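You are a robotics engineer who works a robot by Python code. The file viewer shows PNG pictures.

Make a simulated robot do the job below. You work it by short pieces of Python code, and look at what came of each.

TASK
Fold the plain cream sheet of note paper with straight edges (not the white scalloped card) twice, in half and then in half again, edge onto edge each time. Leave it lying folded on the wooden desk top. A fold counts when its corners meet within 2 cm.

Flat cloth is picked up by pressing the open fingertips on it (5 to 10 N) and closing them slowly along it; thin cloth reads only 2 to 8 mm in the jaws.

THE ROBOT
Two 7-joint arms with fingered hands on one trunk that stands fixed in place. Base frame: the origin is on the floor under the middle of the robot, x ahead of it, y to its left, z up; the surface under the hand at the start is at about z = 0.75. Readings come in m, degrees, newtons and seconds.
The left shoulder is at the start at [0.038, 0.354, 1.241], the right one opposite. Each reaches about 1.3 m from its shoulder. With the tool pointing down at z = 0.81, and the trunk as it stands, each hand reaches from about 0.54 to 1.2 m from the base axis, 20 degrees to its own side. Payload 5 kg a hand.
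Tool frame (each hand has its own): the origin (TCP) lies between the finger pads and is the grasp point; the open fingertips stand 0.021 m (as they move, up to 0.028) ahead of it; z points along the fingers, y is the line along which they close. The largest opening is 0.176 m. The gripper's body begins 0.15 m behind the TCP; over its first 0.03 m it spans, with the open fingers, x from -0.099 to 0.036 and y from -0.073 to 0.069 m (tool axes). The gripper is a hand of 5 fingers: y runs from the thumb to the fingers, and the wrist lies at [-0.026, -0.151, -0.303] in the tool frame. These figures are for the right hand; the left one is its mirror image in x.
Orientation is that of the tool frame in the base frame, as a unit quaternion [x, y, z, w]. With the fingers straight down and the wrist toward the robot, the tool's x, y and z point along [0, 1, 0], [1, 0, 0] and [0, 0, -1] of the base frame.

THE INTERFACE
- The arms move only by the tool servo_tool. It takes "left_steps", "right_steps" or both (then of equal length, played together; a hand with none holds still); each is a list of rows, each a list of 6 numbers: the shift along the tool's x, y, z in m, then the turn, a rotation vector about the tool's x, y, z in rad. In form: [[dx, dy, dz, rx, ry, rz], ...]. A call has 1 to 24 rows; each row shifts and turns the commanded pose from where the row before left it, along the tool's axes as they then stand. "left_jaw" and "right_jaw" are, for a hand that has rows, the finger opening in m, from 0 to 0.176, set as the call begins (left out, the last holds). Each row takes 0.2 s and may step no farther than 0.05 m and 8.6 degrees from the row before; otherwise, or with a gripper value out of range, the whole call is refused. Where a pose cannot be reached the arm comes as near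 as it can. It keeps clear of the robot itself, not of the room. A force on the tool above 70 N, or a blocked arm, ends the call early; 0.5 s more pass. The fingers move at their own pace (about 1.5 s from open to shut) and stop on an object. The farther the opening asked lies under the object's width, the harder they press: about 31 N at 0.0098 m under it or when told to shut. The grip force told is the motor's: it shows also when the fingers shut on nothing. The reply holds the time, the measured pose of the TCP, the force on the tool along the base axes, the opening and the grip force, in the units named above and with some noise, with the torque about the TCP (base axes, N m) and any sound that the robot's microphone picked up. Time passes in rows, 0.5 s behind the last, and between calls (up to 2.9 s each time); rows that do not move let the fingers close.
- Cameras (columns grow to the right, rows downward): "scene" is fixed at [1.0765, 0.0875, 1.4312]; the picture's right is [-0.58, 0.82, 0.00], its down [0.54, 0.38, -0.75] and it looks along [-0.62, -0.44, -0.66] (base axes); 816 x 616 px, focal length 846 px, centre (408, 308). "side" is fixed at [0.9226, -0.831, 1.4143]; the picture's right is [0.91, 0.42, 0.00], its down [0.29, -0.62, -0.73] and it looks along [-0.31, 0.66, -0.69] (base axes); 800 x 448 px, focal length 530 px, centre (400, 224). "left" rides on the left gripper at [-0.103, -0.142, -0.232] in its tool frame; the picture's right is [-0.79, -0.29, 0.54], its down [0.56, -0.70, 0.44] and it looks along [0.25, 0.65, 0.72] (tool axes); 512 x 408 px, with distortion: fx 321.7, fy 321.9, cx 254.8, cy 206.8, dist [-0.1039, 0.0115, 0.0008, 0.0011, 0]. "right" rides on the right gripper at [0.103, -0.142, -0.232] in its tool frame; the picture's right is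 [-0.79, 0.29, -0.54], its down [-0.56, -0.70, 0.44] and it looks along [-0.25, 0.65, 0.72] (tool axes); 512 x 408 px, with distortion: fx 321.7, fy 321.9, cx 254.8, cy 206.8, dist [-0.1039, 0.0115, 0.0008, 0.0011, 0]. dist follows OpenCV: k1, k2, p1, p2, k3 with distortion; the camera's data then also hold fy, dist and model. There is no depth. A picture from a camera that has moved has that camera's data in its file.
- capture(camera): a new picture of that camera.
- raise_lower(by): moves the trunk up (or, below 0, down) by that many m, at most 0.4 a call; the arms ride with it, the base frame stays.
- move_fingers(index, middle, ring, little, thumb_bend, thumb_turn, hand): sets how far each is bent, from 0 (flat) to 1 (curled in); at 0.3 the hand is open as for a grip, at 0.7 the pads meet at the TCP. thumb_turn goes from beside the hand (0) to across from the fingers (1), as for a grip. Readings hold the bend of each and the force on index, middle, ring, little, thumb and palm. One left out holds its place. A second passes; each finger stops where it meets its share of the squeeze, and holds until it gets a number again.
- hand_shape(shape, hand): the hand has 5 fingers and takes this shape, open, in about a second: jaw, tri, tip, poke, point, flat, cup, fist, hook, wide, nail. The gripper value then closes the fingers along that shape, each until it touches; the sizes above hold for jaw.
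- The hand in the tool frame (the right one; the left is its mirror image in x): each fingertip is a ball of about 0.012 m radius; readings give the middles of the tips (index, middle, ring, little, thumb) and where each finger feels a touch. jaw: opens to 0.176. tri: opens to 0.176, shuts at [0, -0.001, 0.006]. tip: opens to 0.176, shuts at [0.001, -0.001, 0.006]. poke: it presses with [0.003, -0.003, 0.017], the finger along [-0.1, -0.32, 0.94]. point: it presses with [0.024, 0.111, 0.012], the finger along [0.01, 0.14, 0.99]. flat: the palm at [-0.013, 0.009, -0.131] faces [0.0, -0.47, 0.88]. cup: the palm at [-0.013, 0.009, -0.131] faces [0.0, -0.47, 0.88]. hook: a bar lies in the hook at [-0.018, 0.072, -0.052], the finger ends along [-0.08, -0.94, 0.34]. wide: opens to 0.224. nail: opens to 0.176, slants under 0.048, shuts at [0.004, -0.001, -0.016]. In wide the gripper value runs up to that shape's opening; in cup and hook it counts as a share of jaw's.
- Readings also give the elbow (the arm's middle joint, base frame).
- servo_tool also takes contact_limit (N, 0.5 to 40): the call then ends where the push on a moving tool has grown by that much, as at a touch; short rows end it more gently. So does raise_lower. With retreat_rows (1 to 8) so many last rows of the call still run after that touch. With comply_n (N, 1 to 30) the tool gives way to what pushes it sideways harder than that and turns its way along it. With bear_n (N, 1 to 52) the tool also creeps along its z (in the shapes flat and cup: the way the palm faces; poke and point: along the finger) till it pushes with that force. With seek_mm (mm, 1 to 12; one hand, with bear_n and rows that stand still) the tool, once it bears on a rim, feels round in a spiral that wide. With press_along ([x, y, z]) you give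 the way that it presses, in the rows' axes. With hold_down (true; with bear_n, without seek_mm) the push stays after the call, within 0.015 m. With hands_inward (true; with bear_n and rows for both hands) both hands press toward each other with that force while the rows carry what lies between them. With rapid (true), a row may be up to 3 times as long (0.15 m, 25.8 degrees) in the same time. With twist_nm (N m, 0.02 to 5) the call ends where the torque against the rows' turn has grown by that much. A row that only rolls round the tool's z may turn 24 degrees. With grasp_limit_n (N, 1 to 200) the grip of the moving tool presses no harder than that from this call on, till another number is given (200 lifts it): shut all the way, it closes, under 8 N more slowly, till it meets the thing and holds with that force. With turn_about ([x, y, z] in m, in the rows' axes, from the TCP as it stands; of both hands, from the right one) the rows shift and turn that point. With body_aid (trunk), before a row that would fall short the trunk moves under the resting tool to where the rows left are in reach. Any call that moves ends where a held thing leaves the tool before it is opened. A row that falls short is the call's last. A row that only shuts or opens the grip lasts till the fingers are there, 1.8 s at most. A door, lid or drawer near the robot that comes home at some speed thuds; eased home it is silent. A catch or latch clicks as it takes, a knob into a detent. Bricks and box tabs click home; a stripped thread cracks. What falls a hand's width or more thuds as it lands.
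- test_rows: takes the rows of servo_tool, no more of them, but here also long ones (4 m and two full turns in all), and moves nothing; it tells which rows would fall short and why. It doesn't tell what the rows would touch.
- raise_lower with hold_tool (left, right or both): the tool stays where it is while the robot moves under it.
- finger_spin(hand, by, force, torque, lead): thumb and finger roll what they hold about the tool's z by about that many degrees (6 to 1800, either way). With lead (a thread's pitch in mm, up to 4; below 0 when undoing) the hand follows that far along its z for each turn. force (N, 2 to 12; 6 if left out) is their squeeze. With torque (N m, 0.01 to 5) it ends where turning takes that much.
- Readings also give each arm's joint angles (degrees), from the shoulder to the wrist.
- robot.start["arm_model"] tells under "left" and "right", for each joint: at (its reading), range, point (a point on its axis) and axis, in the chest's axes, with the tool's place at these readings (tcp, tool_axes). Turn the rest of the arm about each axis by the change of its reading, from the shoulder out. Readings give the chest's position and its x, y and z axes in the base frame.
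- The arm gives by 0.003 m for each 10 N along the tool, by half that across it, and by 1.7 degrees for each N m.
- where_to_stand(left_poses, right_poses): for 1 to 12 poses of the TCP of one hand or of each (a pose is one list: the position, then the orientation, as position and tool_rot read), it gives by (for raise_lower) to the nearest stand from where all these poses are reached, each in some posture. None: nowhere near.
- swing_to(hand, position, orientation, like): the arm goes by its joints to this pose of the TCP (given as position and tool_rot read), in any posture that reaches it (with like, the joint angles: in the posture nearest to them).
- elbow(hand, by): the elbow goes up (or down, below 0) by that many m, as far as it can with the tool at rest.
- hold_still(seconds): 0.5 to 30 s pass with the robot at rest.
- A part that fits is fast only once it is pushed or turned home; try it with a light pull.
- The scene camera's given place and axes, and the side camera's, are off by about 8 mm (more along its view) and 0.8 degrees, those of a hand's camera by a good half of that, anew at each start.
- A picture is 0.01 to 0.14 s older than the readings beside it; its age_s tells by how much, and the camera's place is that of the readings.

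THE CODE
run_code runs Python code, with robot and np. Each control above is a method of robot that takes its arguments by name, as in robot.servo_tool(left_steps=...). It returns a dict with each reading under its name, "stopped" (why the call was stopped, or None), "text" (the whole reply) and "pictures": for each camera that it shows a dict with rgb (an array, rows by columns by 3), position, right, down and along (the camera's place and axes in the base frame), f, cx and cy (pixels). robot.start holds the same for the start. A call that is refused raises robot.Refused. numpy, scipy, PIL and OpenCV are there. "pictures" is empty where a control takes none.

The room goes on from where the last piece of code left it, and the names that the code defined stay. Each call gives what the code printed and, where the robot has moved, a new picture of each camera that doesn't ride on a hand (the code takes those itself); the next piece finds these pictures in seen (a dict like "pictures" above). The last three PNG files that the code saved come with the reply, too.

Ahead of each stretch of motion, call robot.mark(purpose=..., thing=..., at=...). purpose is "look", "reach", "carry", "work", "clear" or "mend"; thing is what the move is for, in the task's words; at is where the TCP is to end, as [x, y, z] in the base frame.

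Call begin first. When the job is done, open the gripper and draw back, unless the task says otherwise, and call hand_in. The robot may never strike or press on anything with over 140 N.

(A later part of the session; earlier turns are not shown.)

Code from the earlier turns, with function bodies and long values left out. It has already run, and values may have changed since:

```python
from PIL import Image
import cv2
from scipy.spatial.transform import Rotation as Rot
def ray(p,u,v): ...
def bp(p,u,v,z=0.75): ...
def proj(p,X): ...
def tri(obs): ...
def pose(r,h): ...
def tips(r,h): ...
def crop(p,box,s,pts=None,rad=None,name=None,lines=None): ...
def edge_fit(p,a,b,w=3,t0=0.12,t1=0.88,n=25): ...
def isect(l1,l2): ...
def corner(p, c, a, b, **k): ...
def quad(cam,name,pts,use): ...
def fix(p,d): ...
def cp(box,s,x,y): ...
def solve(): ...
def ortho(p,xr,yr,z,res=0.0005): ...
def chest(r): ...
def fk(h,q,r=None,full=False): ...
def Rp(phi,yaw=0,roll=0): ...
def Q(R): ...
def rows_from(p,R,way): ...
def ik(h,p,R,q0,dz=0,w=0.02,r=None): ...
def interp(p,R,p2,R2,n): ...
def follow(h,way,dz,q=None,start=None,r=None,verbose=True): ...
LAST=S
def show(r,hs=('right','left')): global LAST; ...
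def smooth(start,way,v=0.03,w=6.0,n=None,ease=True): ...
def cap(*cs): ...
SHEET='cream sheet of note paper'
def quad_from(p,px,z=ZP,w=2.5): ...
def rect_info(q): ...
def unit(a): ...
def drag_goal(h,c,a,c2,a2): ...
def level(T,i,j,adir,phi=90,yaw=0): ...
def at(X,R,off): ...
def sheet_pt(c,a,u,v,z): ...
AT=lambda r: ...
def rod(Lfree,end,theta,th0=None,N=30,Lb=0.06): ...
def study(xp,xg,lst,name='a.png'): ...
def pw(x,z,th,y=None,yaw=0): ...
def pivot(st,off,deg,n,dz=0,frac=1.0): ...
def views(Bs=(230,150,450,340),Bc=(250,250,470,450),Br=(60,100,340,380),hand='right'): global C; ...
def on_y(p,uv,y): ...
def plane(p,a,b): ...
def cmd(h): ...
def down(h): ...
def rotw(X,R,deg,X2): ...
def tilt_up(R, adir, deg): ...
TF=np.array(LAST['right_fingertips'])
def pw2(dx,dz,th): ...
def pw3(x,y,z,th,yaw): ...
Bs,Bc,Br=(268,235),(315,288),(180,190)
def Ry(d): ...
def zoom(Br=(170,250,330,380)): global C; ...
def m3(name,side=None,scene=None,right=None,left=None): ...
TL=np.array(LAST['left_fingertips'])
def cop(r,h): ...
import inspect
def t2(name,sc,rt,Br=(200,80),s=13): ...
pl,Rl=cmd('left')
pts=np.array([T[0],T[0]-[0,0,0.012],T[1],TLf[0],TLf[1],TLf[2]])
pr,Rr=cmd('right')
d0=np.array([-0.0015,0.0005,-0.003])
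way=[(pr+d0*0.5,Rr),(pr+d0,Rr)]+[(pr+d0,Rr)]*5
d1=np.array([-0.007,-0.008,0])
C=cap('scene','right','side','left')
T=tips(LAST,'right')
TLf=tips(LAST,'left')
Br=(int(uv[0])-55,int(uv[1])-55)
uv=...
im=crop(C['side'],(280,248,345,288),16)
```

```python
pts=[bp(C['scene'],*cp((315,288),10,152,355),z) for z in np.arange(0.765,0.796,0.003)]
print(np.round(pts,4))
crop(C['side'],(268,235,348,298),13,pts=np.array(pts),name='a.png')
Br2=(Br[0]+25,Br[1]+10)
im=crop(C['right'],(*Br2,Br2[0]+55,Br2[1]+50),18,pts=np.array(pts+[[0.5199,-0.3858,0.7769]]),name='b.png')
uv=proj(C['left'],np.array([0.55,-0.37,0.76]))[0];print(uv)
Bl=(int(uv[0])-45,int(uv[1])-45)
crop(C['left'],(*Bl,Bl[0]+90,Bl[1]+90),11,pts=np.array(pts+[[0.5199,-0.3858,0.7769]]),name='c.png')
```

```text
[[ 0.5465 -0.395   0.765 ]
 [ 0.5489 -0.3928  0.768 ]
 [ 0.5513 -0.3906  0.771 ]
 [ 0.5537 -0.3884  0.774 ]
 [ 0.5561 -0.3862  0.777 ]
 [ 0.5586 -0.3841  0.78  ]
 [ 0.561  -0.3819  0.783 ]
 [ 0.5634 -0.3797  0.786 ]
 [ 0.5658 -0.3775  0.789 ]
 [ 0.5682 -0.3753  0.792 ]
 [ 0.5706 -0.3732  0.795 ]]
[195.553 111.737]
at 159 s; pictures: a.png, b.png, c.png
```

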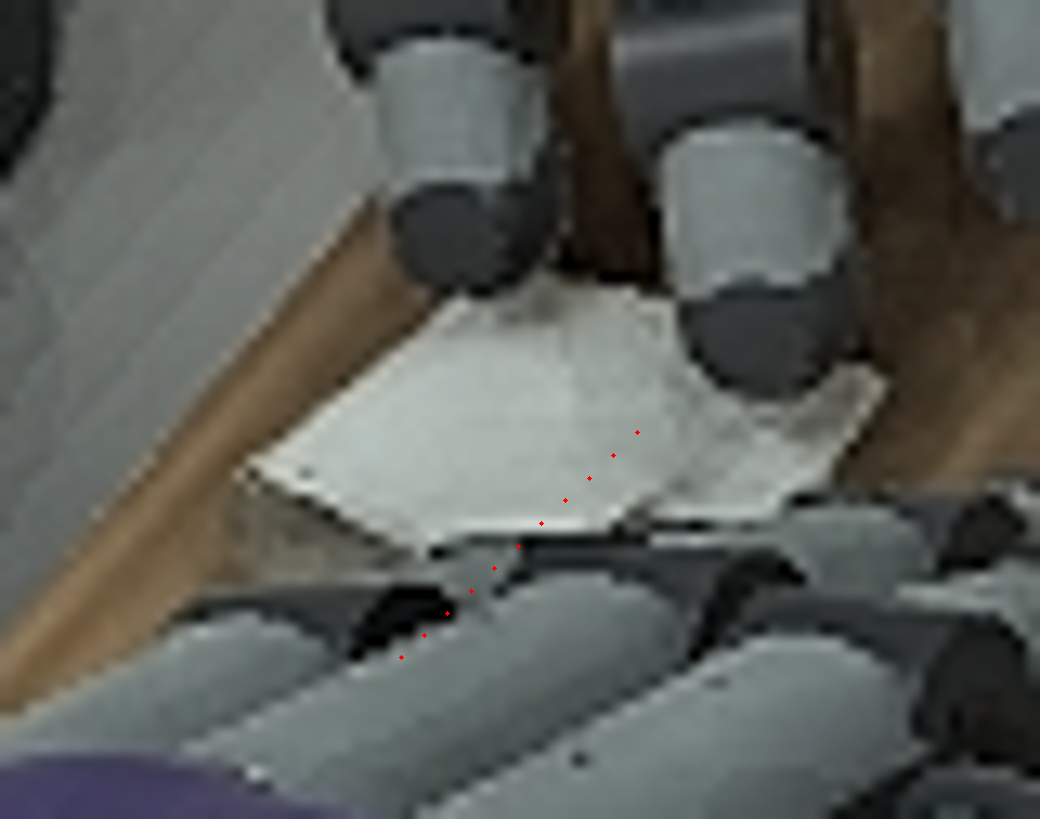

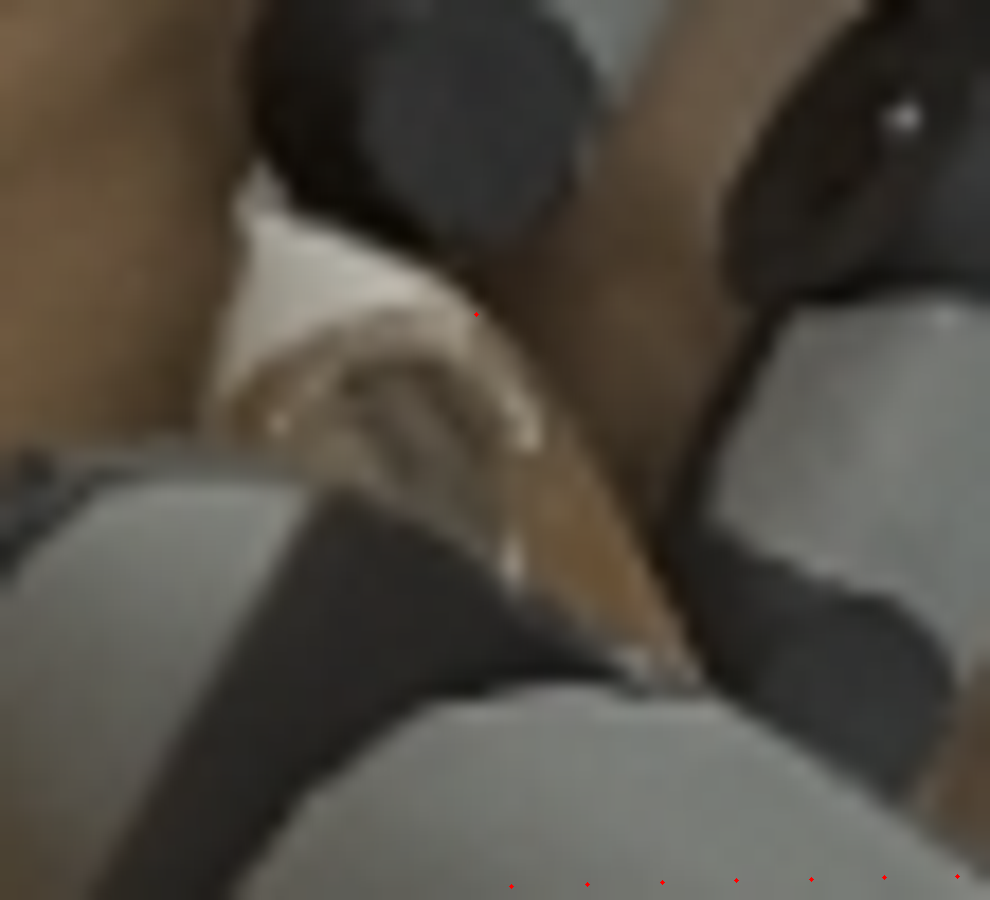

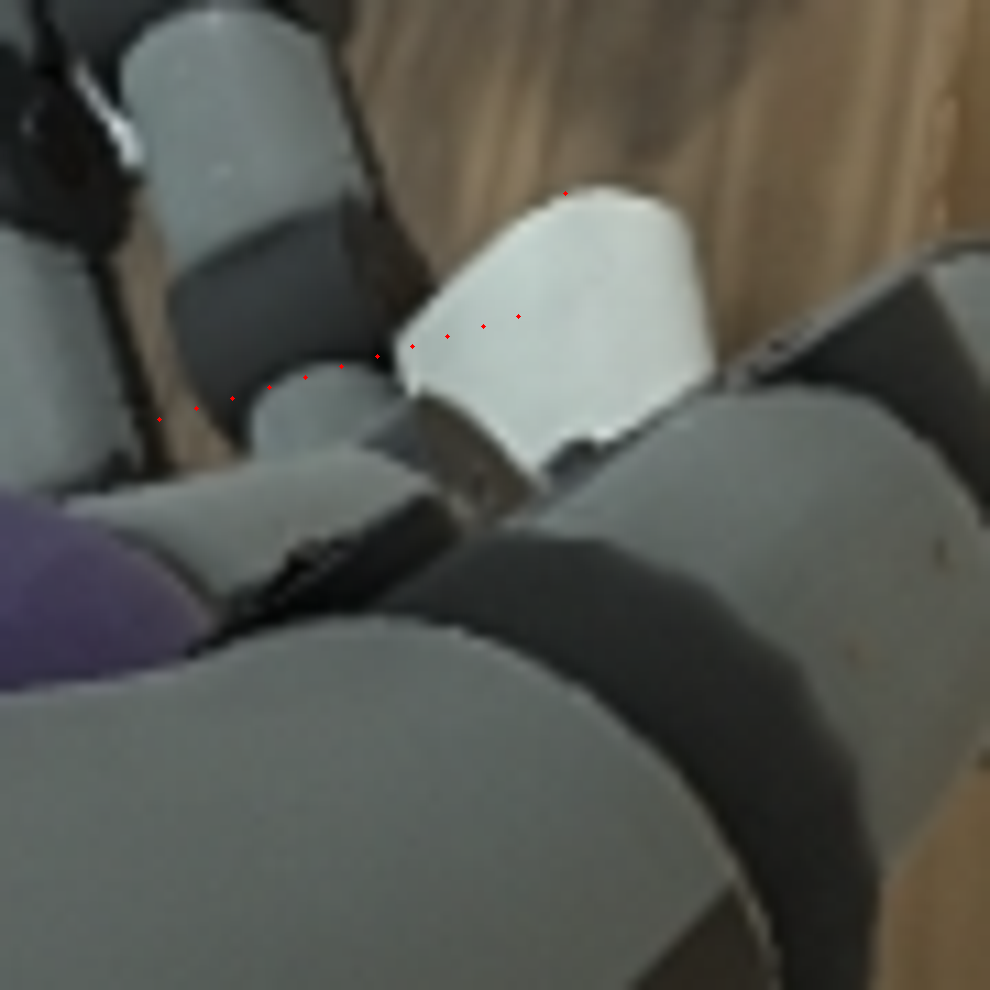

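```python
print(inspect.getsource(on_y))
for uv in [(450,305),(500,298),(560,275),(620,285),(680,300),(865,362),(887,376)]:
    print(uv,[on_y(C['side'],*cp(Bs,13,*uv),y).round(4) for y in (-0.320,-0.326)])
print('right edge from the left camera')
for uv in [(395,345),(480,255),(560,195),(605,185),(660,198),(685,225),(712,360)]:
    print(uv,on_y(C['left'],*cp(Bl,11,*uv),-0.387).round(4))
print('right edge from the right camera')
for uv in [(215,420),(260,365),(340,325),(420,305),(476,314),(560,420),(640,560),(700,670),(400,360),(510,440),(515,570)]:
    print(uv,on_y(C['right'],*cp(Br2,18,*uv),-0.387).round(4))
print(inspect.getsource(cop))
print(LAST['left_wrist_torque'] if 'left_wrist_torque' in LAST else [k for k in LAST if k.startswith('left')])
print(cop(LAST,'left'),cop(LAST,'right'))
```

```text
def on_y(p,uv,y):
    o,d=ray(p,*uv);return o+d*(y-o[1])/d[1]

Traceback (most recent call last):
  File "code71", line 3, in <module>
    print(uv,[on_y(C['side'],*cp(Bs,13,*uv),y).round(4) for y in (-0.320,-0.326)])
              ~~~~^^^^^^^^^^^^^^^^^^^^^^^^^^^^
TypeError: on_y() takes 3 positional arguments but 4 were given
at 159 s; pictures: none, as the robot has not moved
```

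```python
for uv in [(450,305),(500,298),(560,275),(620,285),(680,300),(865,362),(887,376)]:
    print(uv,[on_y(C['side'],cp(Bs,13,*uv),y).round(4) for y in (-0.320,-0.326)])
print('right edge from the left camera')
for uv in [(395,345),(480,255),(560,195),(605,185),(660,198),(685,225),(712,360)]:
    print(uv,on_y(C['left'],cp(Bl,11,*uv),-0.387).round(4))
print('right edge from the right camera')
for uv in [(215,420),(260,365),(340,325),(420,305),(476,314),(560,420),(640,560),(700,670),(400,360),(510,440),(515,570)]:
    print(uv,on_y(C['right'],cp(Br2,18,*uv),-0.387).round(4))
print([k for k in LAST if k.startswith('left')])
print(cop(LAST,'left'),cop(LAST,'right'))
```

```text
(450, 305) [array([ 0.5017, -0.32  ,  0.735 ]), array([ 0.5067, -0.326 ,  0.7431])]
(500, 298) [array([ 0.5103, -0.32  ,  0.7402]), array([ 0.5152, -0.326 ,  0.7482])]
(560, 275) [array([ 0.5209, -0.32  ,  0.7493]), array([ 0.5256, -0.326 ,  0.7572])]
(620, 285) [array([ 0.5304, -0.32  ,  0.7516]), array([ 0.535 , -0.326 ,  0.7594])]
(680, 300) [array([ 0.5396, -0.32  ,  0.7528]), array([ 0.5442, -0.326 ,  0.7607])]
(865, 362) [array([ 0.5674, -0.32  ,  0.7534]), array([ 0.5716, -0.326 ,  0.7613])]
(887, 376) [array([ 0.5706, -0.32  ,  0.7522]), array([ 0.5748, -0.326 ,  0.76  ])]
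right edge from the left camera
(395, 345) [ 0.5538 -0.387   0.7762]
(480, 255) [ 0.5352 -0.387   0.7776]
(560, 195) [ 0.5215 -0.387   0.7766]
(605, 185) [ 0.5167 -0.387   0.774 ]
(660, 198) [ 0.5137 -0.387   0.7686]
(685, 225) [ 0.5147 -0.387   0.7642]
(712, 360) [ 0.5284 -0.387   0.749 ]
right edge from the right camera
(215, 420) [ 0.5172 -0.387   0.7615]
(260, 365) [ 0.516  -0.387   0.7654]
(340, 325) [ 0.5164 -0.387   0.7704]
(420, 305) [ 0.5178 -0.387   0.7749]
(476, 314) [ 0.5198 -0.387   0.7773]
(560, 420) [ 0.527  -0.387   0.7783]
(640, 560) [ 0.5357 -0.387   0.7781]
(700, 670) [ 0.5426 -0.387   0.7779]
(400, 360) [ 0.5197 -0.387   0.7723]
(510, 440) [ 0.5265 -0.387   0.7753]
(515, 570) [ 0.5327 -0.387   0.7717]
['left_position', 'left_tool_rot', 'left_wrist_force', 'left_ft_torque', 'left_gripper_width', 'left_grasp_force', 'left_shape', 'left_bend', 'left_finger forces', 'left_fingertips', 'left_joint angles', 'left_elbow']
[ 0.525  -0.3414] [ 0.5736 -0.3811]
at 159 s; pictures: none, as the robot has not moved
```

```python
def capavg(cams,n=8):
    out={}
    for c in cams:
        ps=[cap(c)[c] for _ in range(n)]
        q=dict(ps[-1]);q['rgb']=np.clip(np.mean([p['rgb'].astype(float) for p in ps],0)+0.5,0,255).astype(np.uint8)
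        if c in('left','right'):
            for k in('position','right','down','along'): q[k]=np.mean([np.array(p[k]) for p in ps],0)
        out[c]=q
    return out
def stretch(im,lo,hi): return np.clip((im.astype(float)-lo)*255/(hi-lo),0,255).astype(np.uint8)
C=capavg(('scene','side','left','right'),8)
pts=[]
for uv in [(245,480),(310,548),(380,615),(430,650)]:
    pts+=[bp(C['scene'],*cp((315,288),10,*uv),z) for z in np.arange(0.752,0.7761,0.004)]
im=crop(C['side'],(300,250,342,282),25)
Image.fromarray(stretch(im,110,225)).save('a.png')
im=crop(C['side'],(300,250,342,282),25,pts=np.array(pts))
Image.fromarray(stretch(im,110,225)).save('b.png')
im=crop(C['scene'],(335,335,385,378),22)
Image.fromarray(stretch(im,40,190)).save('c.png')
```

```text
at 159 s; pictures: a.png, b.png, c.png
```

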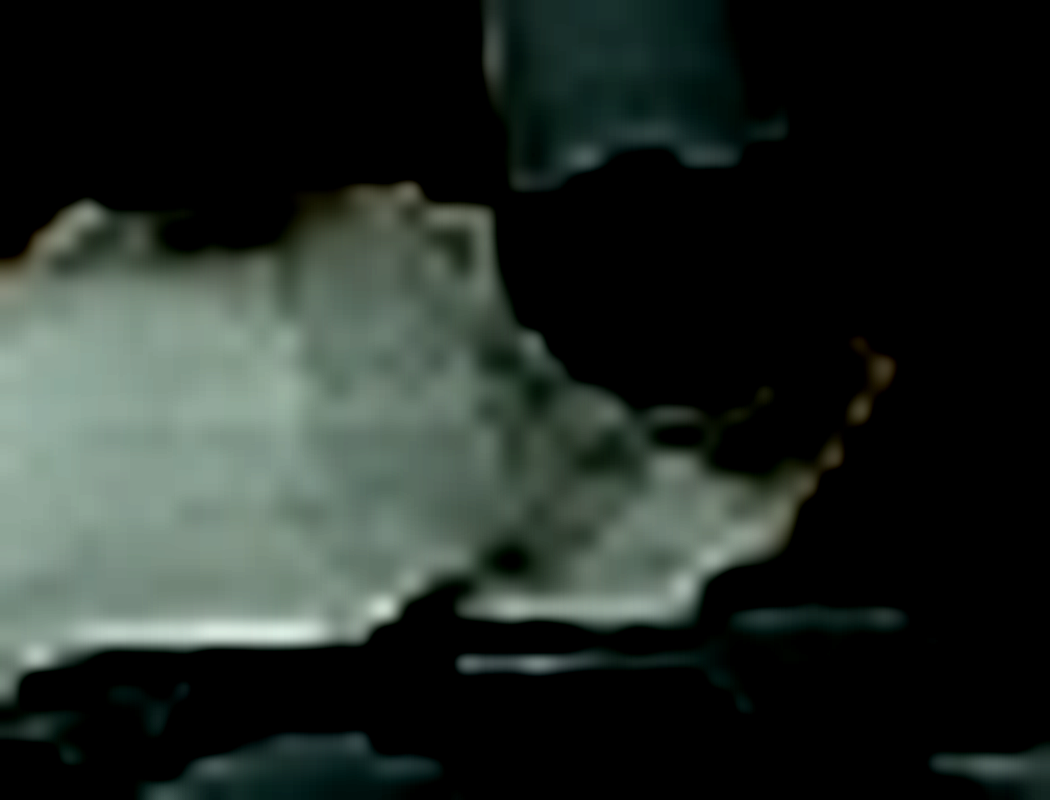

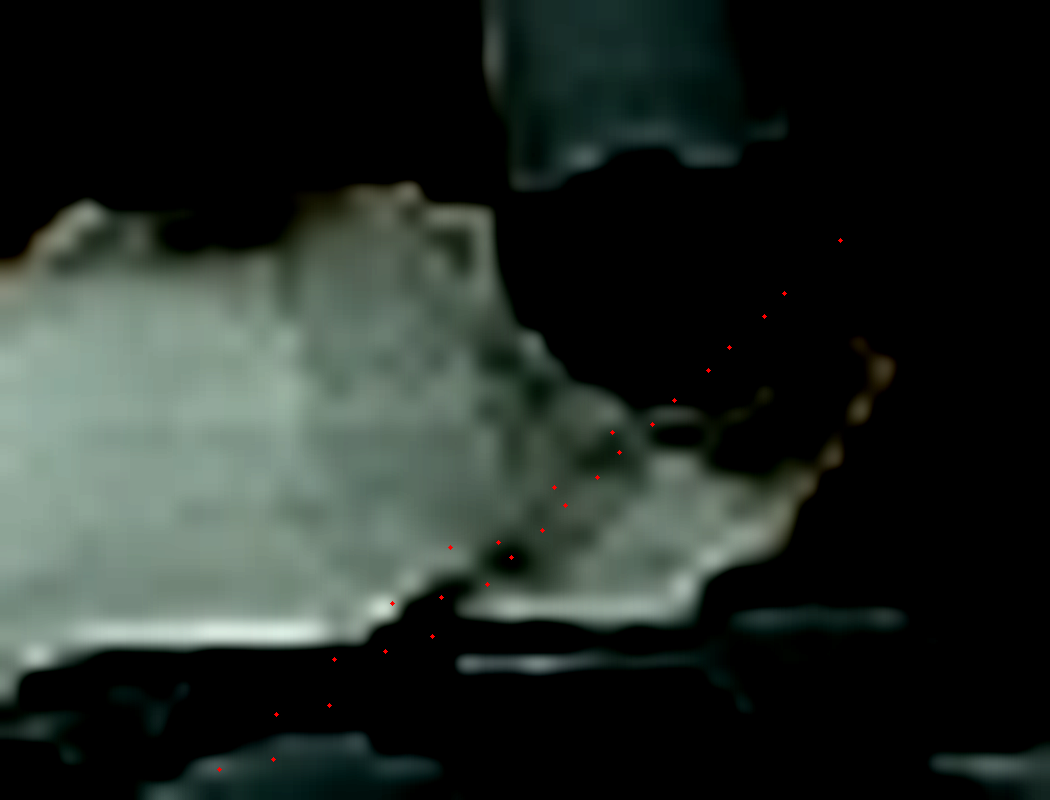

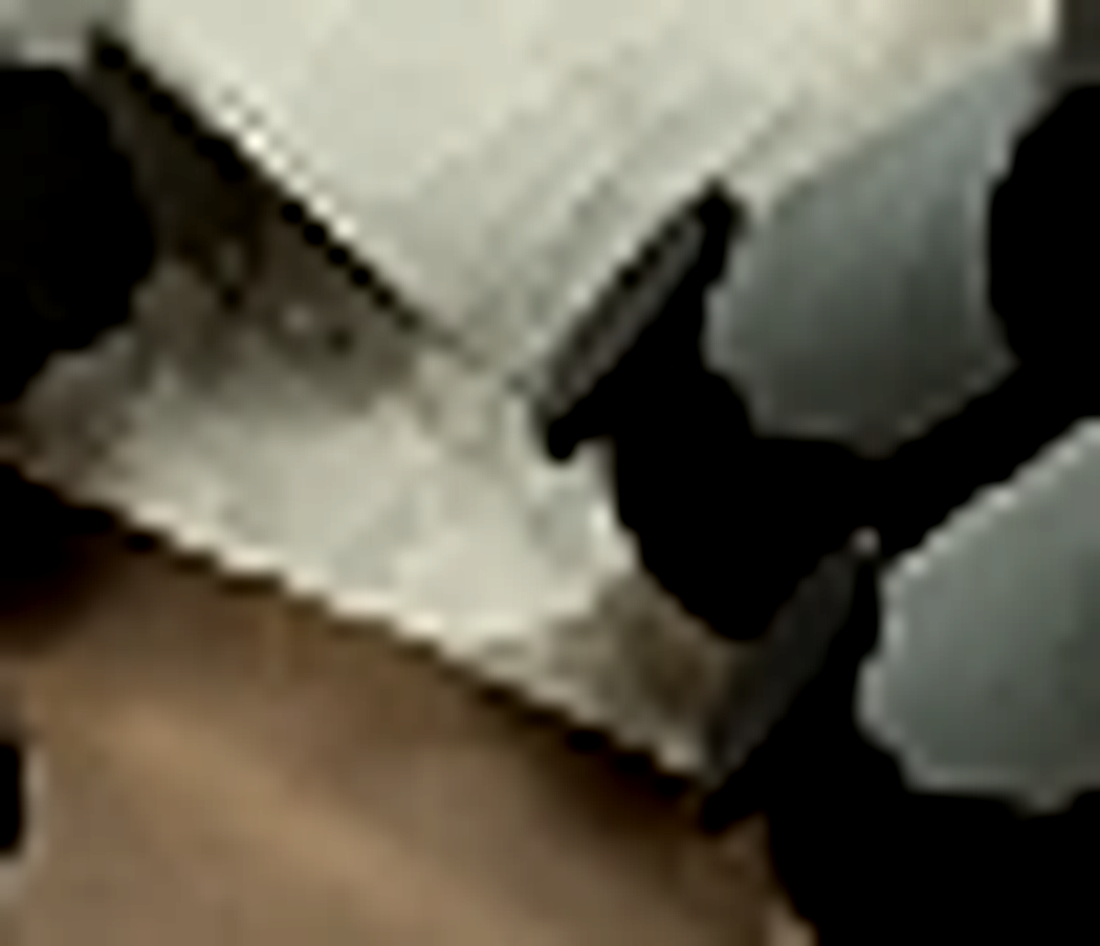

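```python
print(np.array(TL))
pl,Rl=cmd('left')
for adir in (0,20,35,50,65,80,90):
  for phi in (92,80):
    R=level(np.array(TL),0,1,adir,phi,-65+adir)
    out=[]
    for X in ([0.498,-0.37,0.785],[0.521,-0.37,0.762]):
        p,_=at(X,R,TL[0])
        t=robot.test_rows(left_steps=rows_from(pl,Rl,[(p,R)]))['text']
        out.append(t.split('\n')[0][:170])
    print(adir,phi,p.round(3),'wrist',(p+R@np.array([0.026,-0.151,-0.303])).round(3));print('   ',out)
```

```text
[[-0.0204  0.168  -0.0426]
 [ 0.0189  0.1848 -0.0339]
 [ 0.0566  0.1709 -0.0423]
 [ 0.0955  0.1286 -0.0585]
 [-0.071   0.0991 -0.082 ]]
left cmd-meas [ 0.0016  0.0018 -0.0012] [1.5  0.06 0.35] fit 0.0006
0 92 [ 0.483 -0.206  0.716] wrist [ 0.388 -0.066  1.011]
    ['every row is in reach', 'every row is in reach']
0 80 [ 0.483 -0.218  0.685] wrist [ 0.388 -0.024  0.947]
    ['every row is in reach', 'every row is in reach']
20 92 [ 0.429 -0.229  0.716] wrist [ 0.292 -0.13   1.011]
    ['every row is in reach', 'every row is in reach']
20 80 [ 0.433 -0.24   0.685] wrist [ 0.278 -0.09   0.947]
    ['every row is in reach', 'every row is in reach']
35 92 [ 0.396 -0.257  0.716] wrist [ 0.238 -0.198  1.011]
    ['every row is in reach', 'every row is in reach']
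35 80 [ 0.403 -0.267  0.685] wrist [ 0.214 -0.163  0.947]
    ['every row is in reach', 'every row is in reach']
50 92 [ 0.371 -0.294  0.716] wrist [ 0.203 -0.277  1.011]
    ['every row is in reach', 'every row is in reach']
50 80 [ 0.38  -0.301  0.685] wrist [ 0.171 -0.25   0.947]
    ['every row is in reach', 'every row is in reach']
65 92 [ 0.356 -0.335  0.716] wrist [ 0.19  -0.362  1.011]
    ["left hand would fall short: row 1 (row 1: the arm would meet the robot's body; short by 0.043 m and 12.0 degrees; no clear posture reaches the last pose from here; it doe", "left hand would fall short: row 1 (row 1: the arm would meet the robot's body; short by 0.035 m and 11.0 degrees; no clear posture reaches the last pose from here; it doe"]
65 80 [ 0.367 -0.34   0.685] wrist [ 0.151 -0.344  0.947]
    ["left hand would fall short: row 1 (row 1: the arm would meet the robot's body; short by 0.037 m and 11.0 degrees; no clear posture reaches the last pose from here; it doe", "left hand would fall short: row 1 (row 1: the arm would meet the robot's body; short by 0.035 m and 11.0 degrees; no clear posture reaches the last pose from here; it doe"]
80 92 [ 0.353 -0.379  0.716] wrist [ 0.199 -0.448  1.011]
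    ["left hand would fall short: row 1 (row 1: the arm would meet the robot's body; short by 0.086 m and 25.0 degrees; no clear posture reaches the last pose from here; with b", "left hand would fall short: row 1 (row 1: the arm would meet the robot's body; short by 0.081 m and 25.0 degrees; no clear posture reaches the last pose from here; with b"]
80 80 [ 0.365 -0.381  0.685] wrist [ 0.157 -0.441  0.947]
    ["left hand would fall short: row 1 (row 1: the arm would meet the robot's body; short by 0.085 m and 27.0 degrees; no clear posture reaches the last pose from here; it doe", "left hand would fall short: row 1 (row 1: the arm would meet the robot's body; short by 0.082 m and 26.0 degrees; no clear posture reaches the last pose from here; it doe"]
90 92 [ 0.357 -0.408  0.716] wrist [ 0.217 -0.503  1.011]
    ["left hand would fall short: row 1 (row 1: the arm would meet the robot's body; short by 0.114 m and 35.0 degrees; no clear posture reaches the last pose from here; with b", "left hand would fall short: row 1 (row 1: the arm would meet the robot's body; short by 0.11 m and 35.0 degrees; no clear posture reaches the last pose from here; with bo"]
90 80 [ 0.369 -0.408  0.685] wrist [ 0.175 -0.503  0.947]
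    ["left hand would fall short: row 1 (row 1: the arm would meet the robot's body; short by 0.115 m and 36.0 degrees; no clear posture reaches the last pose from here; with b", "left hand would fall short: row 1 (row 1: the arm would meet the robot's body; short by 0.106 m and 35.0 degrees; no clear posture reaches the last pose from here; with b"]
at 159 s; pictures: scene, side
```

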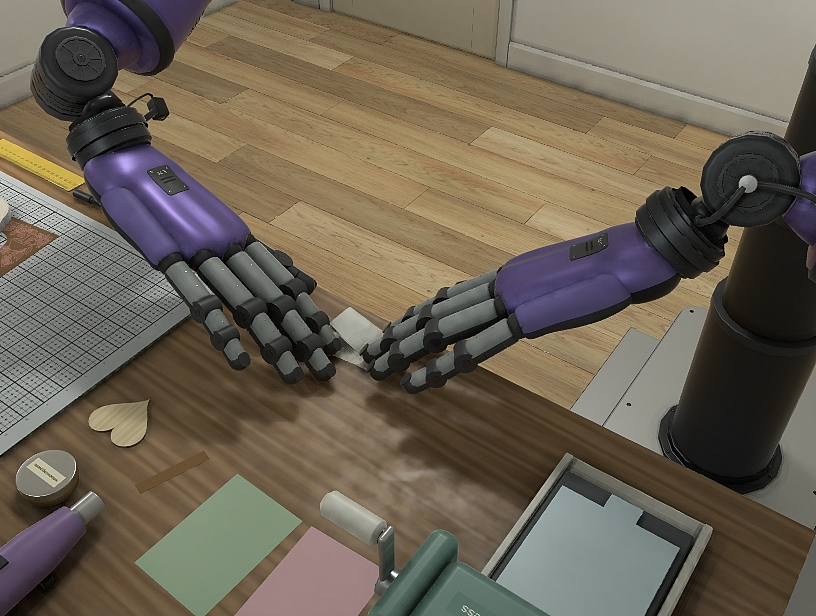

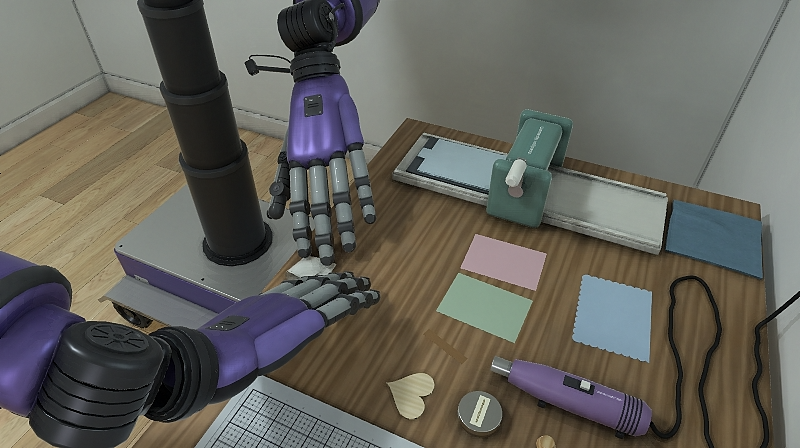

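```python
TLa=np.array(TL)
print(np.array(LAST['left_fingertips']))
for adir in (90,80):
  for phi in (98,92,85):
    R=level(TLa,1,2,adir,phi,-25)
    out=[]
    for X in ([0.495,-0.374,0.79],[0.521,-0.374,0.762]):
        p,_=at(X,R,TLa[1])
        t=robot.test_rows(left_steps=rows_from(pl,Rl,[(p,R)]))['text']
        out.append(t.split('\n')[0][:150])
    print(adir,phi,p.round(3),'y',R[:,1].round(2),'wrist',(p+R@np.array([0.026,-0.151,-0.303])).round(3),'turn',np.degrees(Rot.from_matrix(Rl.T@R).magnitude()).round(1));print('   ',out);print('   ',(p+TLa@R.T).round(3).tolist())
```

```text
[[-0.0205  0.1682 -0.043 ]
 [ 0.0177  0.186  -0.0345]
 [ 0.0566  0.1709 -0.0423]
 [ 0.0955  0.1286 -0.0585]
 [-0.071   0.0991 -0.082 ]]
90 98 [ 0.337 -0.336  0.744] y [ 0.94 -0.34 -0.06] wrist [ 0.243 -0.199  1.04 ] turn 52.5
    ['every row is in reach', 'every row is in reach']
    [[0.494, -0.403, 0.781], [0.521, -0.374, 0.762], [0.521, -0.333, 0.762], [0.496, -0.28, 0.771], [0.418, -0.418, 0.835]]
90 92 [ 0.34  -0.336  0.725] y [ 0.94 -0.34  0.04] wrist [ 0.217 -0.199  1.011] turn 50.4
    ['every row is in reach', 'every row is in reach']
    [[0.492, -0.403, 0.778], [0.521, -0.374, 0.762], [0.521, -0.333, 0.762], [0.495, -0.28, 0.768], [0.412, -0.418, 0.824]]
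90 85 [ 0.345 -0.336  0.705] y [ 0.93 -0.34  0.15] wrist [ 0.19  -0.199  0.973] turn 48.7
    ['every row is in reach', 'every row is in reach']
    [[0.491, -0.403, 0.774], [0.521, -0.374, 0.762], [0.521, -0.333, 0.762], [0.494, -0.28, 0.765], [0.405, -0.418, 0.811]]
80 98 [ 0.346 -0.304  0.744] y [ 0.87 -0.5  -0.06] wrist [ 0.278 -0.153  1.04 ] turn 44.2
    ['every row is in reach', 'every row is in reach']
    [[0.489, -0.397, 0.781], [0.521, -0.374, 0.762], [0.528, -0.334, 0.762], [0.513, -0.277, 0.771], [0.412, -0.399, 0.835]]
80 92 [ 0.349 -0.305  0.725] y [ 0.87 -0.5   0.04] wrist [ 0.252 -0.149  1.011] turn 42.0
    ['every row is in reach', 'every row is in reach']
    [[0.488, -0.397, 0.778], [0.521, -0.374, 0.762], [0.528, -0.334, 0.762], [0.512, -0.276, 0.768], [0.406, -0.398, 0.824]]
80 85 [ 0.355 -0.306  0.705] y [ 0.86 -0.49  0.15] wrist [ 0.225 -0.144  0.973] turn 40.2
    ['every row is in reach', 'every row is in reach']
    [[0.486, -0.397, 0.774], [0.521, -0.374, 0.762], [0.528, -0.334, 0.762], [0.511, -0.276, 0.765], [0.399, -0.397, 0.811]]
at 159 s; pictures: scene, side
```

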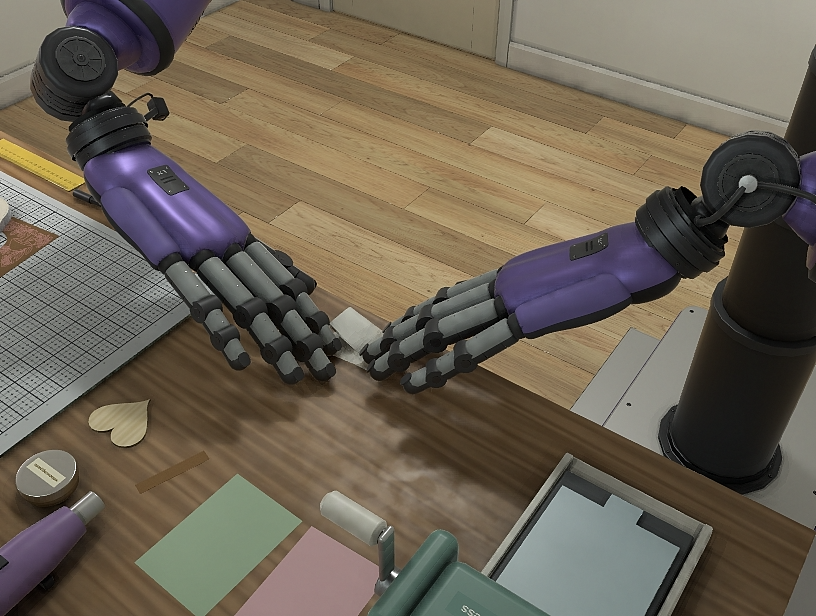

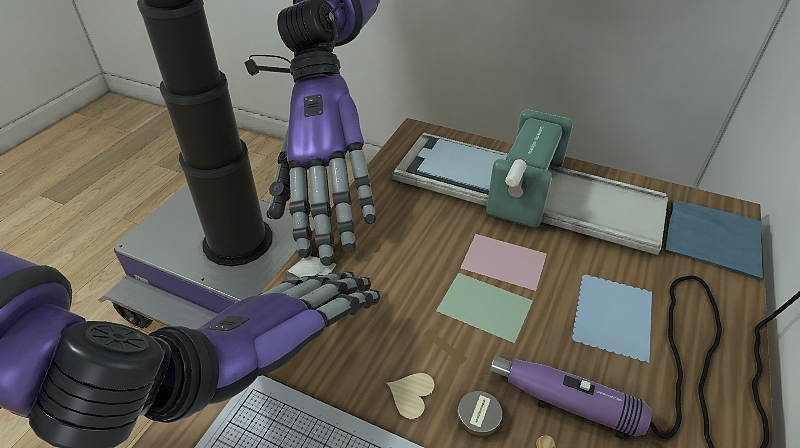

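```python
RL2=level(TLa,1,2,90,92,-25)
pl,Rl=cmd('left')
m0=pl+Rl@TLa[1];print(m0)
def mix(Ra,Rb,s): return Ra@Rot.from_rotvec(Rot.from_matrix(Ra.T@Rb).as_rotvec()*s).as_matrix()
wp=[at([m0[0]-0.001,m0[1]+0.001,0.775],Rl,TLa[1]),
    at([0.550,-0.312,0.803],mix(Rl,RL2,0.12),TLa[1]),
    at([0.522,-0.335,0.834],mix(Rl,RL2,0.6),TLa[1]),
    at([0.496,-0.370,0.830],RL2,TLa[1])]
way=smooth((pl,Rl),wp,v=0.016,w=5.0)
rows=rows_from(pl,Rl,way);print(len(rows),np.abs(np.array(rows))[:,:3].max(),np.degrees(np.linalg.norm(np.array(rows)[:,3:],axis=1)).max())
for p,R in way[::2]: print((p+TLa[:3]@R.T).round(3).tolist())
print(robot.test_rows(left_steps=rows)['text'][:300])
```

```text
left cmd-meas [ 0.0016  0.0018 -0.0012] [1.5  0.06 0.35] fit 0.0006
[ 0.5583 -0.323   0.7578]
20 0.01853764391338921 3.592749564128067
[[0.514, -0.324, 0.767], [0.558, -0.322, 0.767], [0.584, -0.295, 0.783]]
[[0.512, -0.322, 0.787], [0.555, -0.32, 0.787], [0.581, -0.292, 0.802]]
[[0.506, -0.317, 0.807], [0.549, -0.31, 0.806], [0.572, -0.279, 0.819]]
[[0.5, -0.32, 0.822], [0.542, -0.31, 0.818], [0.563, -0.276, 0.83]]
[[0.493, -0.334, 0.833], [0.534, -0.319, 0.828], [0.551, -0.283, 0.837]]
[[0.487, -0.35, 0.841], [0.525, -0.331, 0.833], [0.539, -0.293, 0.84]]
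[[0.481, -0.362, 0.845], [0.518, -0.34, 0.835], [0.528, -0.3, 0.839]]
[[0.476, -0.373, 0.847], [0.51, -0.349, 0.834], [0.517, -0.308, 0.837]]
[[0.472, -0.385, 0.847], [0.503, -0.358, 0.833], [0.507, -0.317, 0.835]]
[[0.468, -0.395, 0.846], [0.498, -0.366, 0.831], [0.499, -0.325, 0.831]]
every row is in reach
left fingertips at the last pose, as now bent (base frame): [[0.467, -0.398, 0.847], [0.496, -0.371, 0.831], [0.496, -0.328, 0.83], [0.47, -0.274, 0.836], [0.386, -0.412, 0.893]]
at 159 s; pictures: scene, side
```

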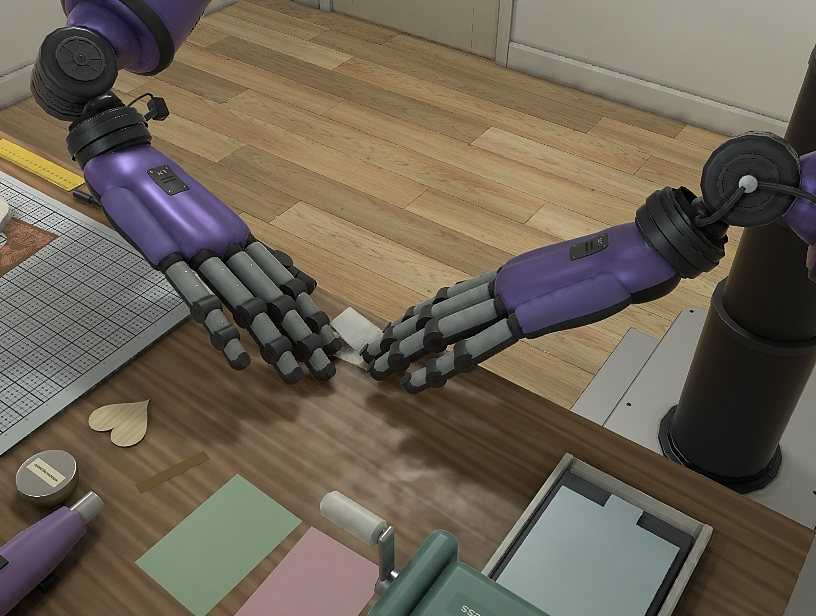

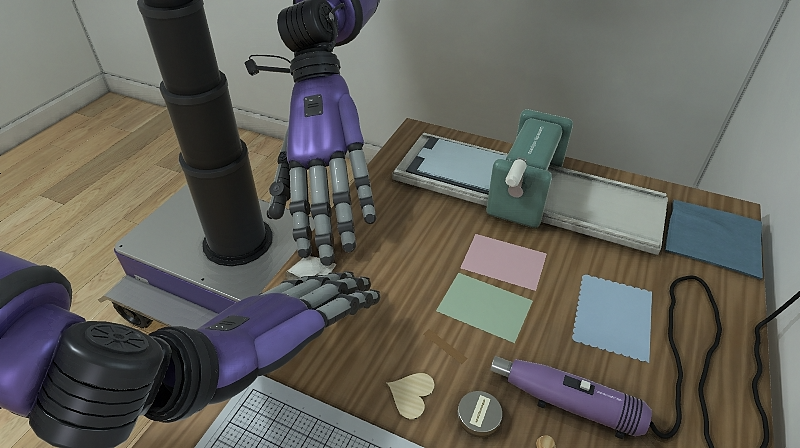

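```python
way=smooth((pl,Rl),wp,n=15)
rows=rows_from(pl,Rl,way);print(np.linalg.norm(np.array(rows)[:,:3],axis=1).max(),np.degrees(np.linalg.norm(np.array(rows)[:,3:],axis=1)).max())
robot.mark(purpose='mend',thing=SHEET,at=[float(v) for v in way[-1][0]])
r=show(robot.servo_tool(left_steps=rows))
C=capavg(('scene','side','left','right'),4)
crop(C['scene'],(315,270,425,385),9,name='a.png')
crop(C['side'],(268,215,358,298),11,name='b.png')
uv=proj(C['left'],np.array([0.54,-0.355,0.77]))[0];print(uv)
uv=proj(C['right'],np.array([0.54,-0.355,0.77]))[0];print(uv)
a=crop(C['left'],(0,0,512,408),1.5);b=crop(C['right'],(230,30,358,132),6)
Image.fromarray(np.hstack([a,b])).save('c.png')
```

```text
0.024777049910266892 4.627367036402495
t 162.7 stopped None
right [ 0.6271 -0.5347  0.714 ] z [ 0.286  0.118 -0.951] y [-0.133  0.988  0.083] F [1.2, 2.1, 7.9] w 0.168 g 0.0 ff [0.4, 0.1, 0.1, 0.0, 0.0, 0.1]
   tips [[0.5721, -0.3758, 0.762], [0.6105, -0.3537, 0.7678], [0.6457, -0.3654, 0.785], [0.683, -0.4018, 0.8134], [0.5231, -0.4536, 0.7797]] bend [0.0, 0.0, 0.0, 0.0, 0.7, 0.0] q [17.2, 55.1, -33.7, 78.4, 106.3, -62.3, -113.8]
left [ 0.3137 -0.3304  0.7911] z [-0.032 -0.216 -0.976] y [ 0.939 -0.342  0.045] F [-0.3, -0.6, 0.4] w 0.168 g 0.2 ff [0.0, 0.0, 0.0, 0.0, 0.1, 0.1]
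   tips [[0.4659, -0.3974, 0.8451], [0.4942, -0.3693, 0.8285], [0.4949, -0.328, 0.8281], [0.4702, -0.2744, 0.8342], [0.3849, -0.4116, 0.8908]] bend [0.0, 0.0, 0.0, 0.01, 0.7, 0.0] q [18.9, -6.6, -86.4, 100.0, -15.7, -82.8, 72.7]
["left joints allow a turn about the tool's z of: [90.0, -20.0]"]
[185.6838 166.1861]
[300.1696  87.8574]
at 163 s; pictures: scene, side, a.png, b.png, c.png
```

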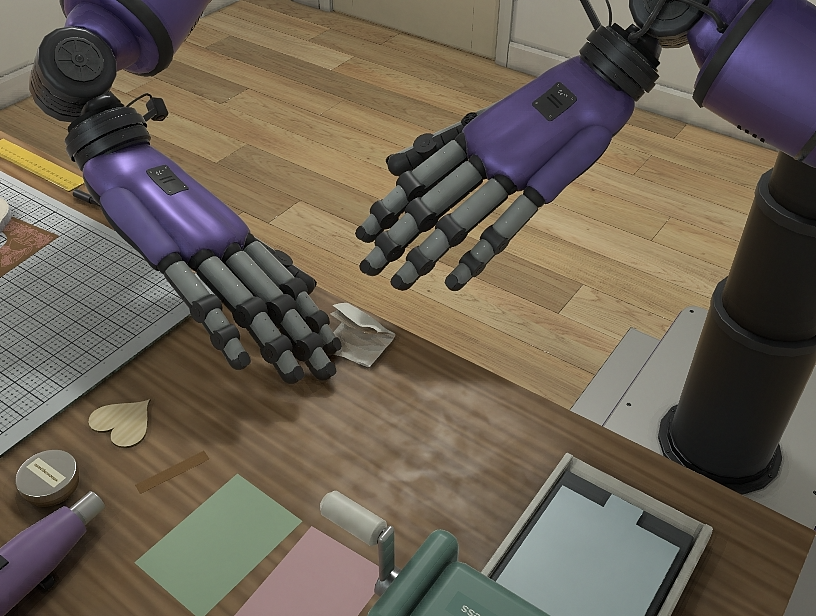

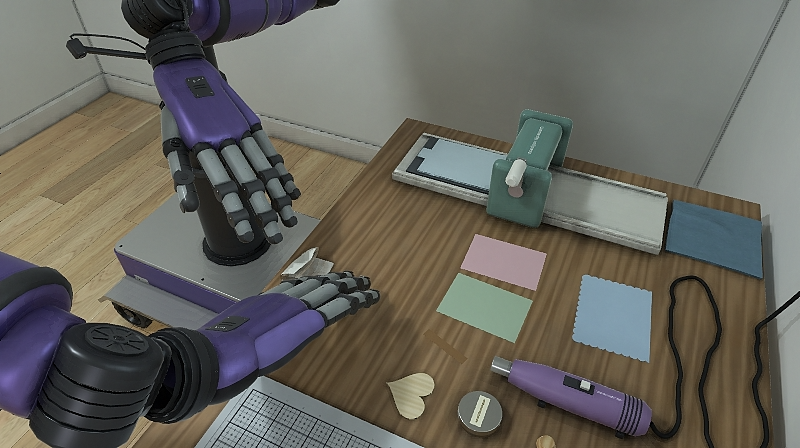

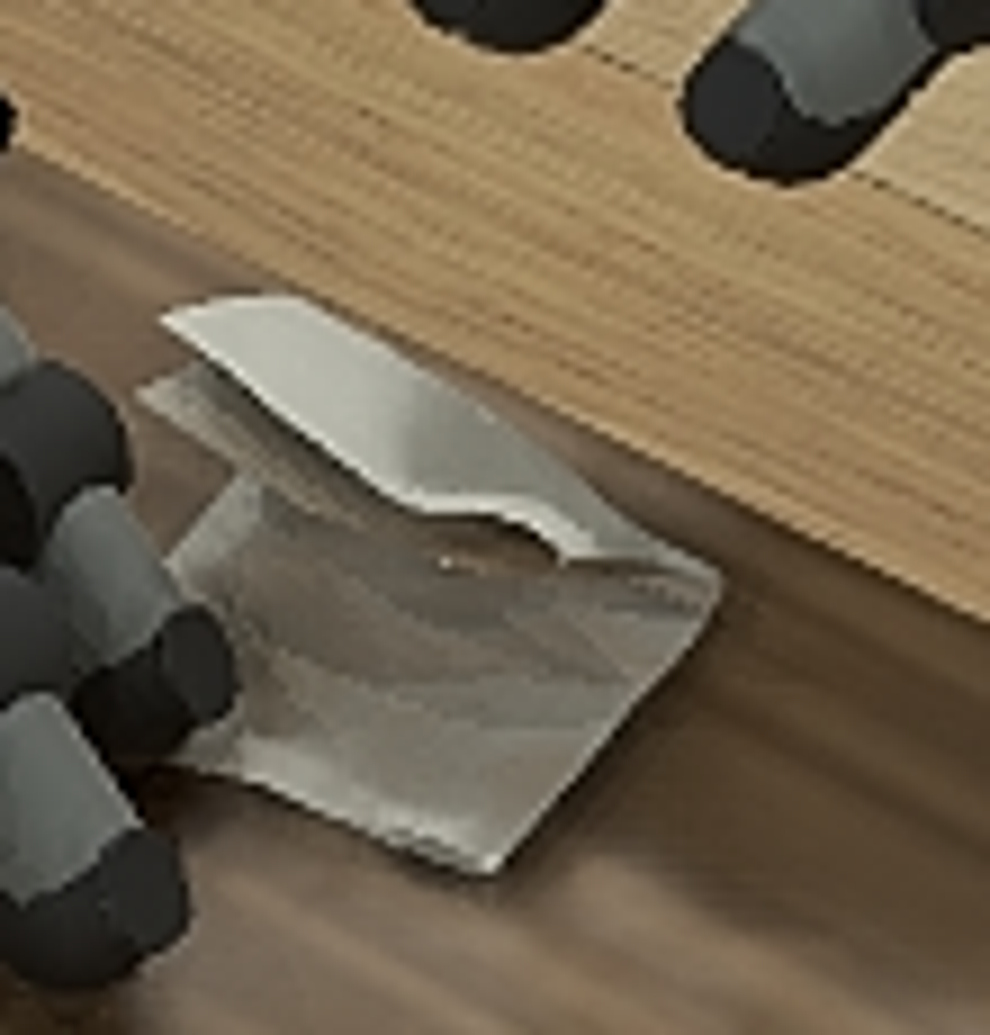

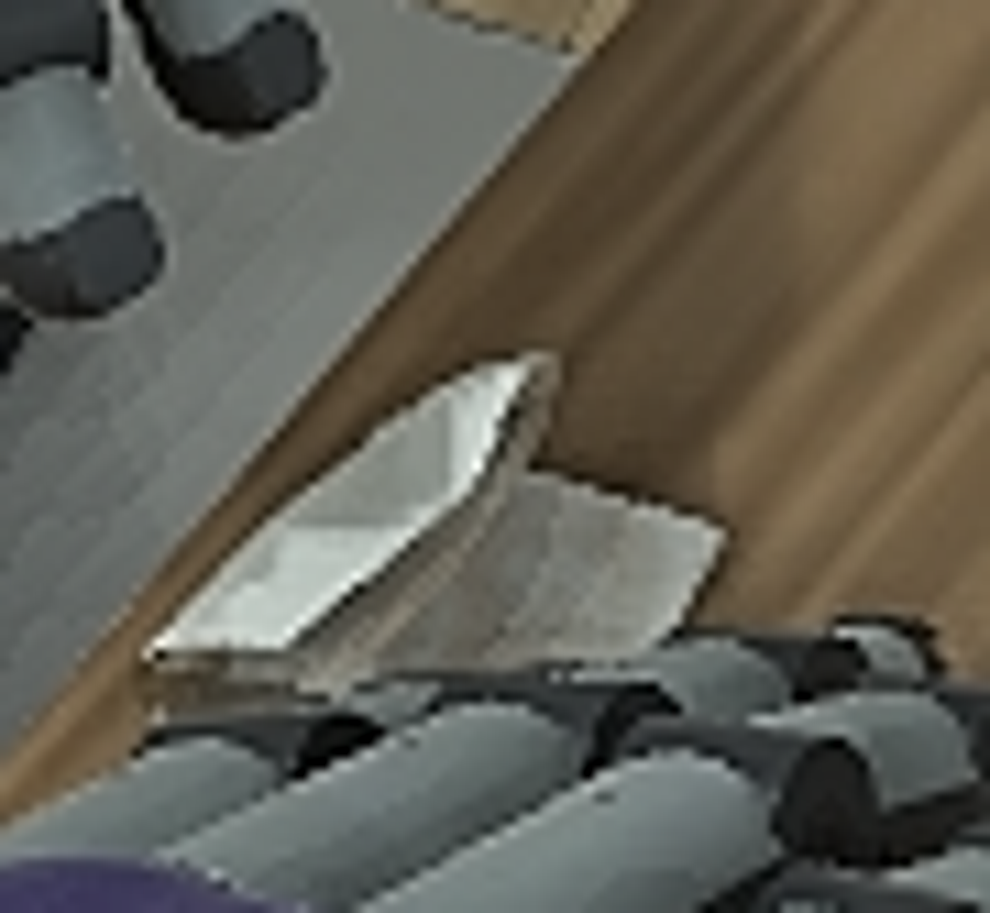

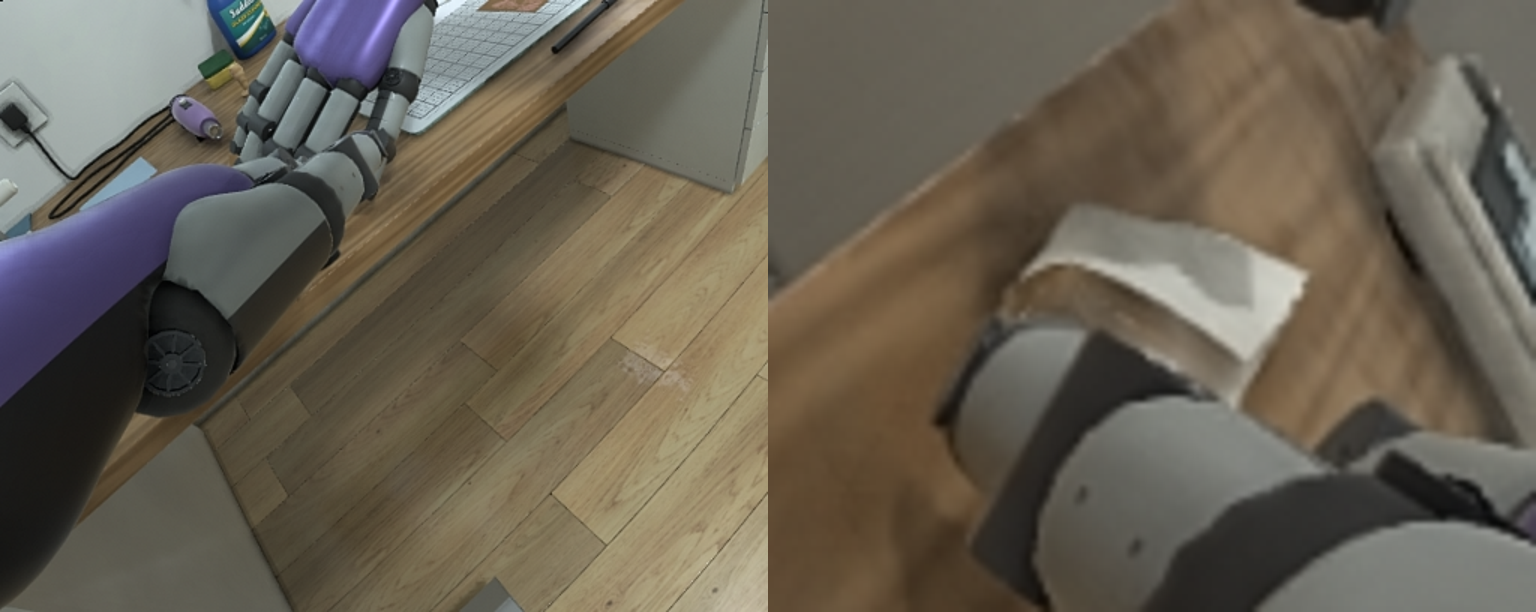

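```python
def t3(name,sc=None,sd=None,rt=None,bs=((315,270),9),bd=((268,215),11),br=((230,30),6)):
    o=[]
    if sc:o.append((C['scene'],*cp(*bs,*sc)))
    if sd:o.append((C['side'],*cp(*bd,*sd)))
    if rt:o.append((C['right'],*cp(*br,*rt)))
    X,e=tri(o);print(name,X.round(4),np.round(e,4));return X
fR=t3('flapR',(161,320),(290,653))
t3('flapR r',(161,320),None,(1250-768,365))
t3('c3',(133,395),(345,697))
fL=t3('flapL',(440,517),(550,350))
t3('flapL r',(440,517),None,(1310-768,272))
lL=t3('lowL',(495,875),(724,527))
t3('noseL',(722,582),None,(1072-768,205))
t3('kinkL',(570,562),None,(1190-768,222))
print('noseL on desk',bp(C['scene'],*cp((315,270),9,722,590),0.754))
for uv in [(495,875),(560,795),(640,700),(700,635),(722,590)]: print(uv,bp(C['scene'],*cp((315,270),9,*uv),0.752).round(4))
for uv in [(160,770),(250,785),(350,828),(440,865)]: print(uv,bp(C['scene'],*cp((315,270),9,*uv),0.751).round(4))
for uv in [(1250,365),(1180,315),(1120,280),(1070,262),(1030,272),(1005,300),(1000,325)]: print('rt edge',on_y(C['right'],cp((230,30),6,uv[0]-768,uv[1]),-0.389).round(4))
im=crop(C['scene'],(325,295,402,372),13);Image.fromarray(stretch(im,30,210)).save('a.png')
im=crop(C['right'],(262,55,326,105),16);Image.fromarray(stretch(im,30,220)).save('b.png')
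```

```text
flapR [ 0.541  -0.3941  0.789 ] [0.0005 0.0005]
flapR r [ 0.5408 -0.3938  0.7896] [0.0001 0.0001]
c3 [ 0.5485 -0.3931  0.782 ] [0.0005 0.0005]
flapL [ 0.5533 -0.3369  0.7988] [0.0029 0.0029]
flapL r [ 0.5441 -0.3426  0.7898] [0.0043 0.0043]
lowL [ 0.5671 -0.3212  0.7539] [0.0004 0.0004]
noseL [ 0.509  -0.3282  0.7555] [0.0004 0.0004]
kinkL [ 0.5264 -0.3356  0.773 ] [0.0049 0.0049]
noseL on desk [ 0.5095 -0.3282  0.754 ]
(495, 875) [ 0.5661 -0.3222  0.752 ]
(560, 795) [ 0.5501 -0.3241  0.752 ]
(640, 700) [ 0.5304 -0.326   0.752 ]
(700, 635) [ 0.5162 -0.3268  0.752 ]
(722, 590) [ 0.5078 -0.3294  0.752 ]
(160, 770) [ 0.5753 -0.3686  0.751 ]
(250, 785) [ 0.5708 -0.3577  0.751 ]
(350, 828) [ 0.5694 -0.3427  0.751 ]
(440, 865) [ 0.568  -0.3295  0.751 ]
rt edge [ 0.5416 -0.389   0.7882]
rt edge [ 0.5288 -0.389   0.7824]
rt edge [ 0.519  -0.389   0.7768]
rt edge [ 0.5123 -0.389   0.7712]
rt edge [ 0.5102 -0.389   0.7645]
rt edge [ 0.5118 -0.389   0.7582]
rt edge [ 0.5148 -0.389   0.7551]
at 163 s; pictures: a.png, b.png
```

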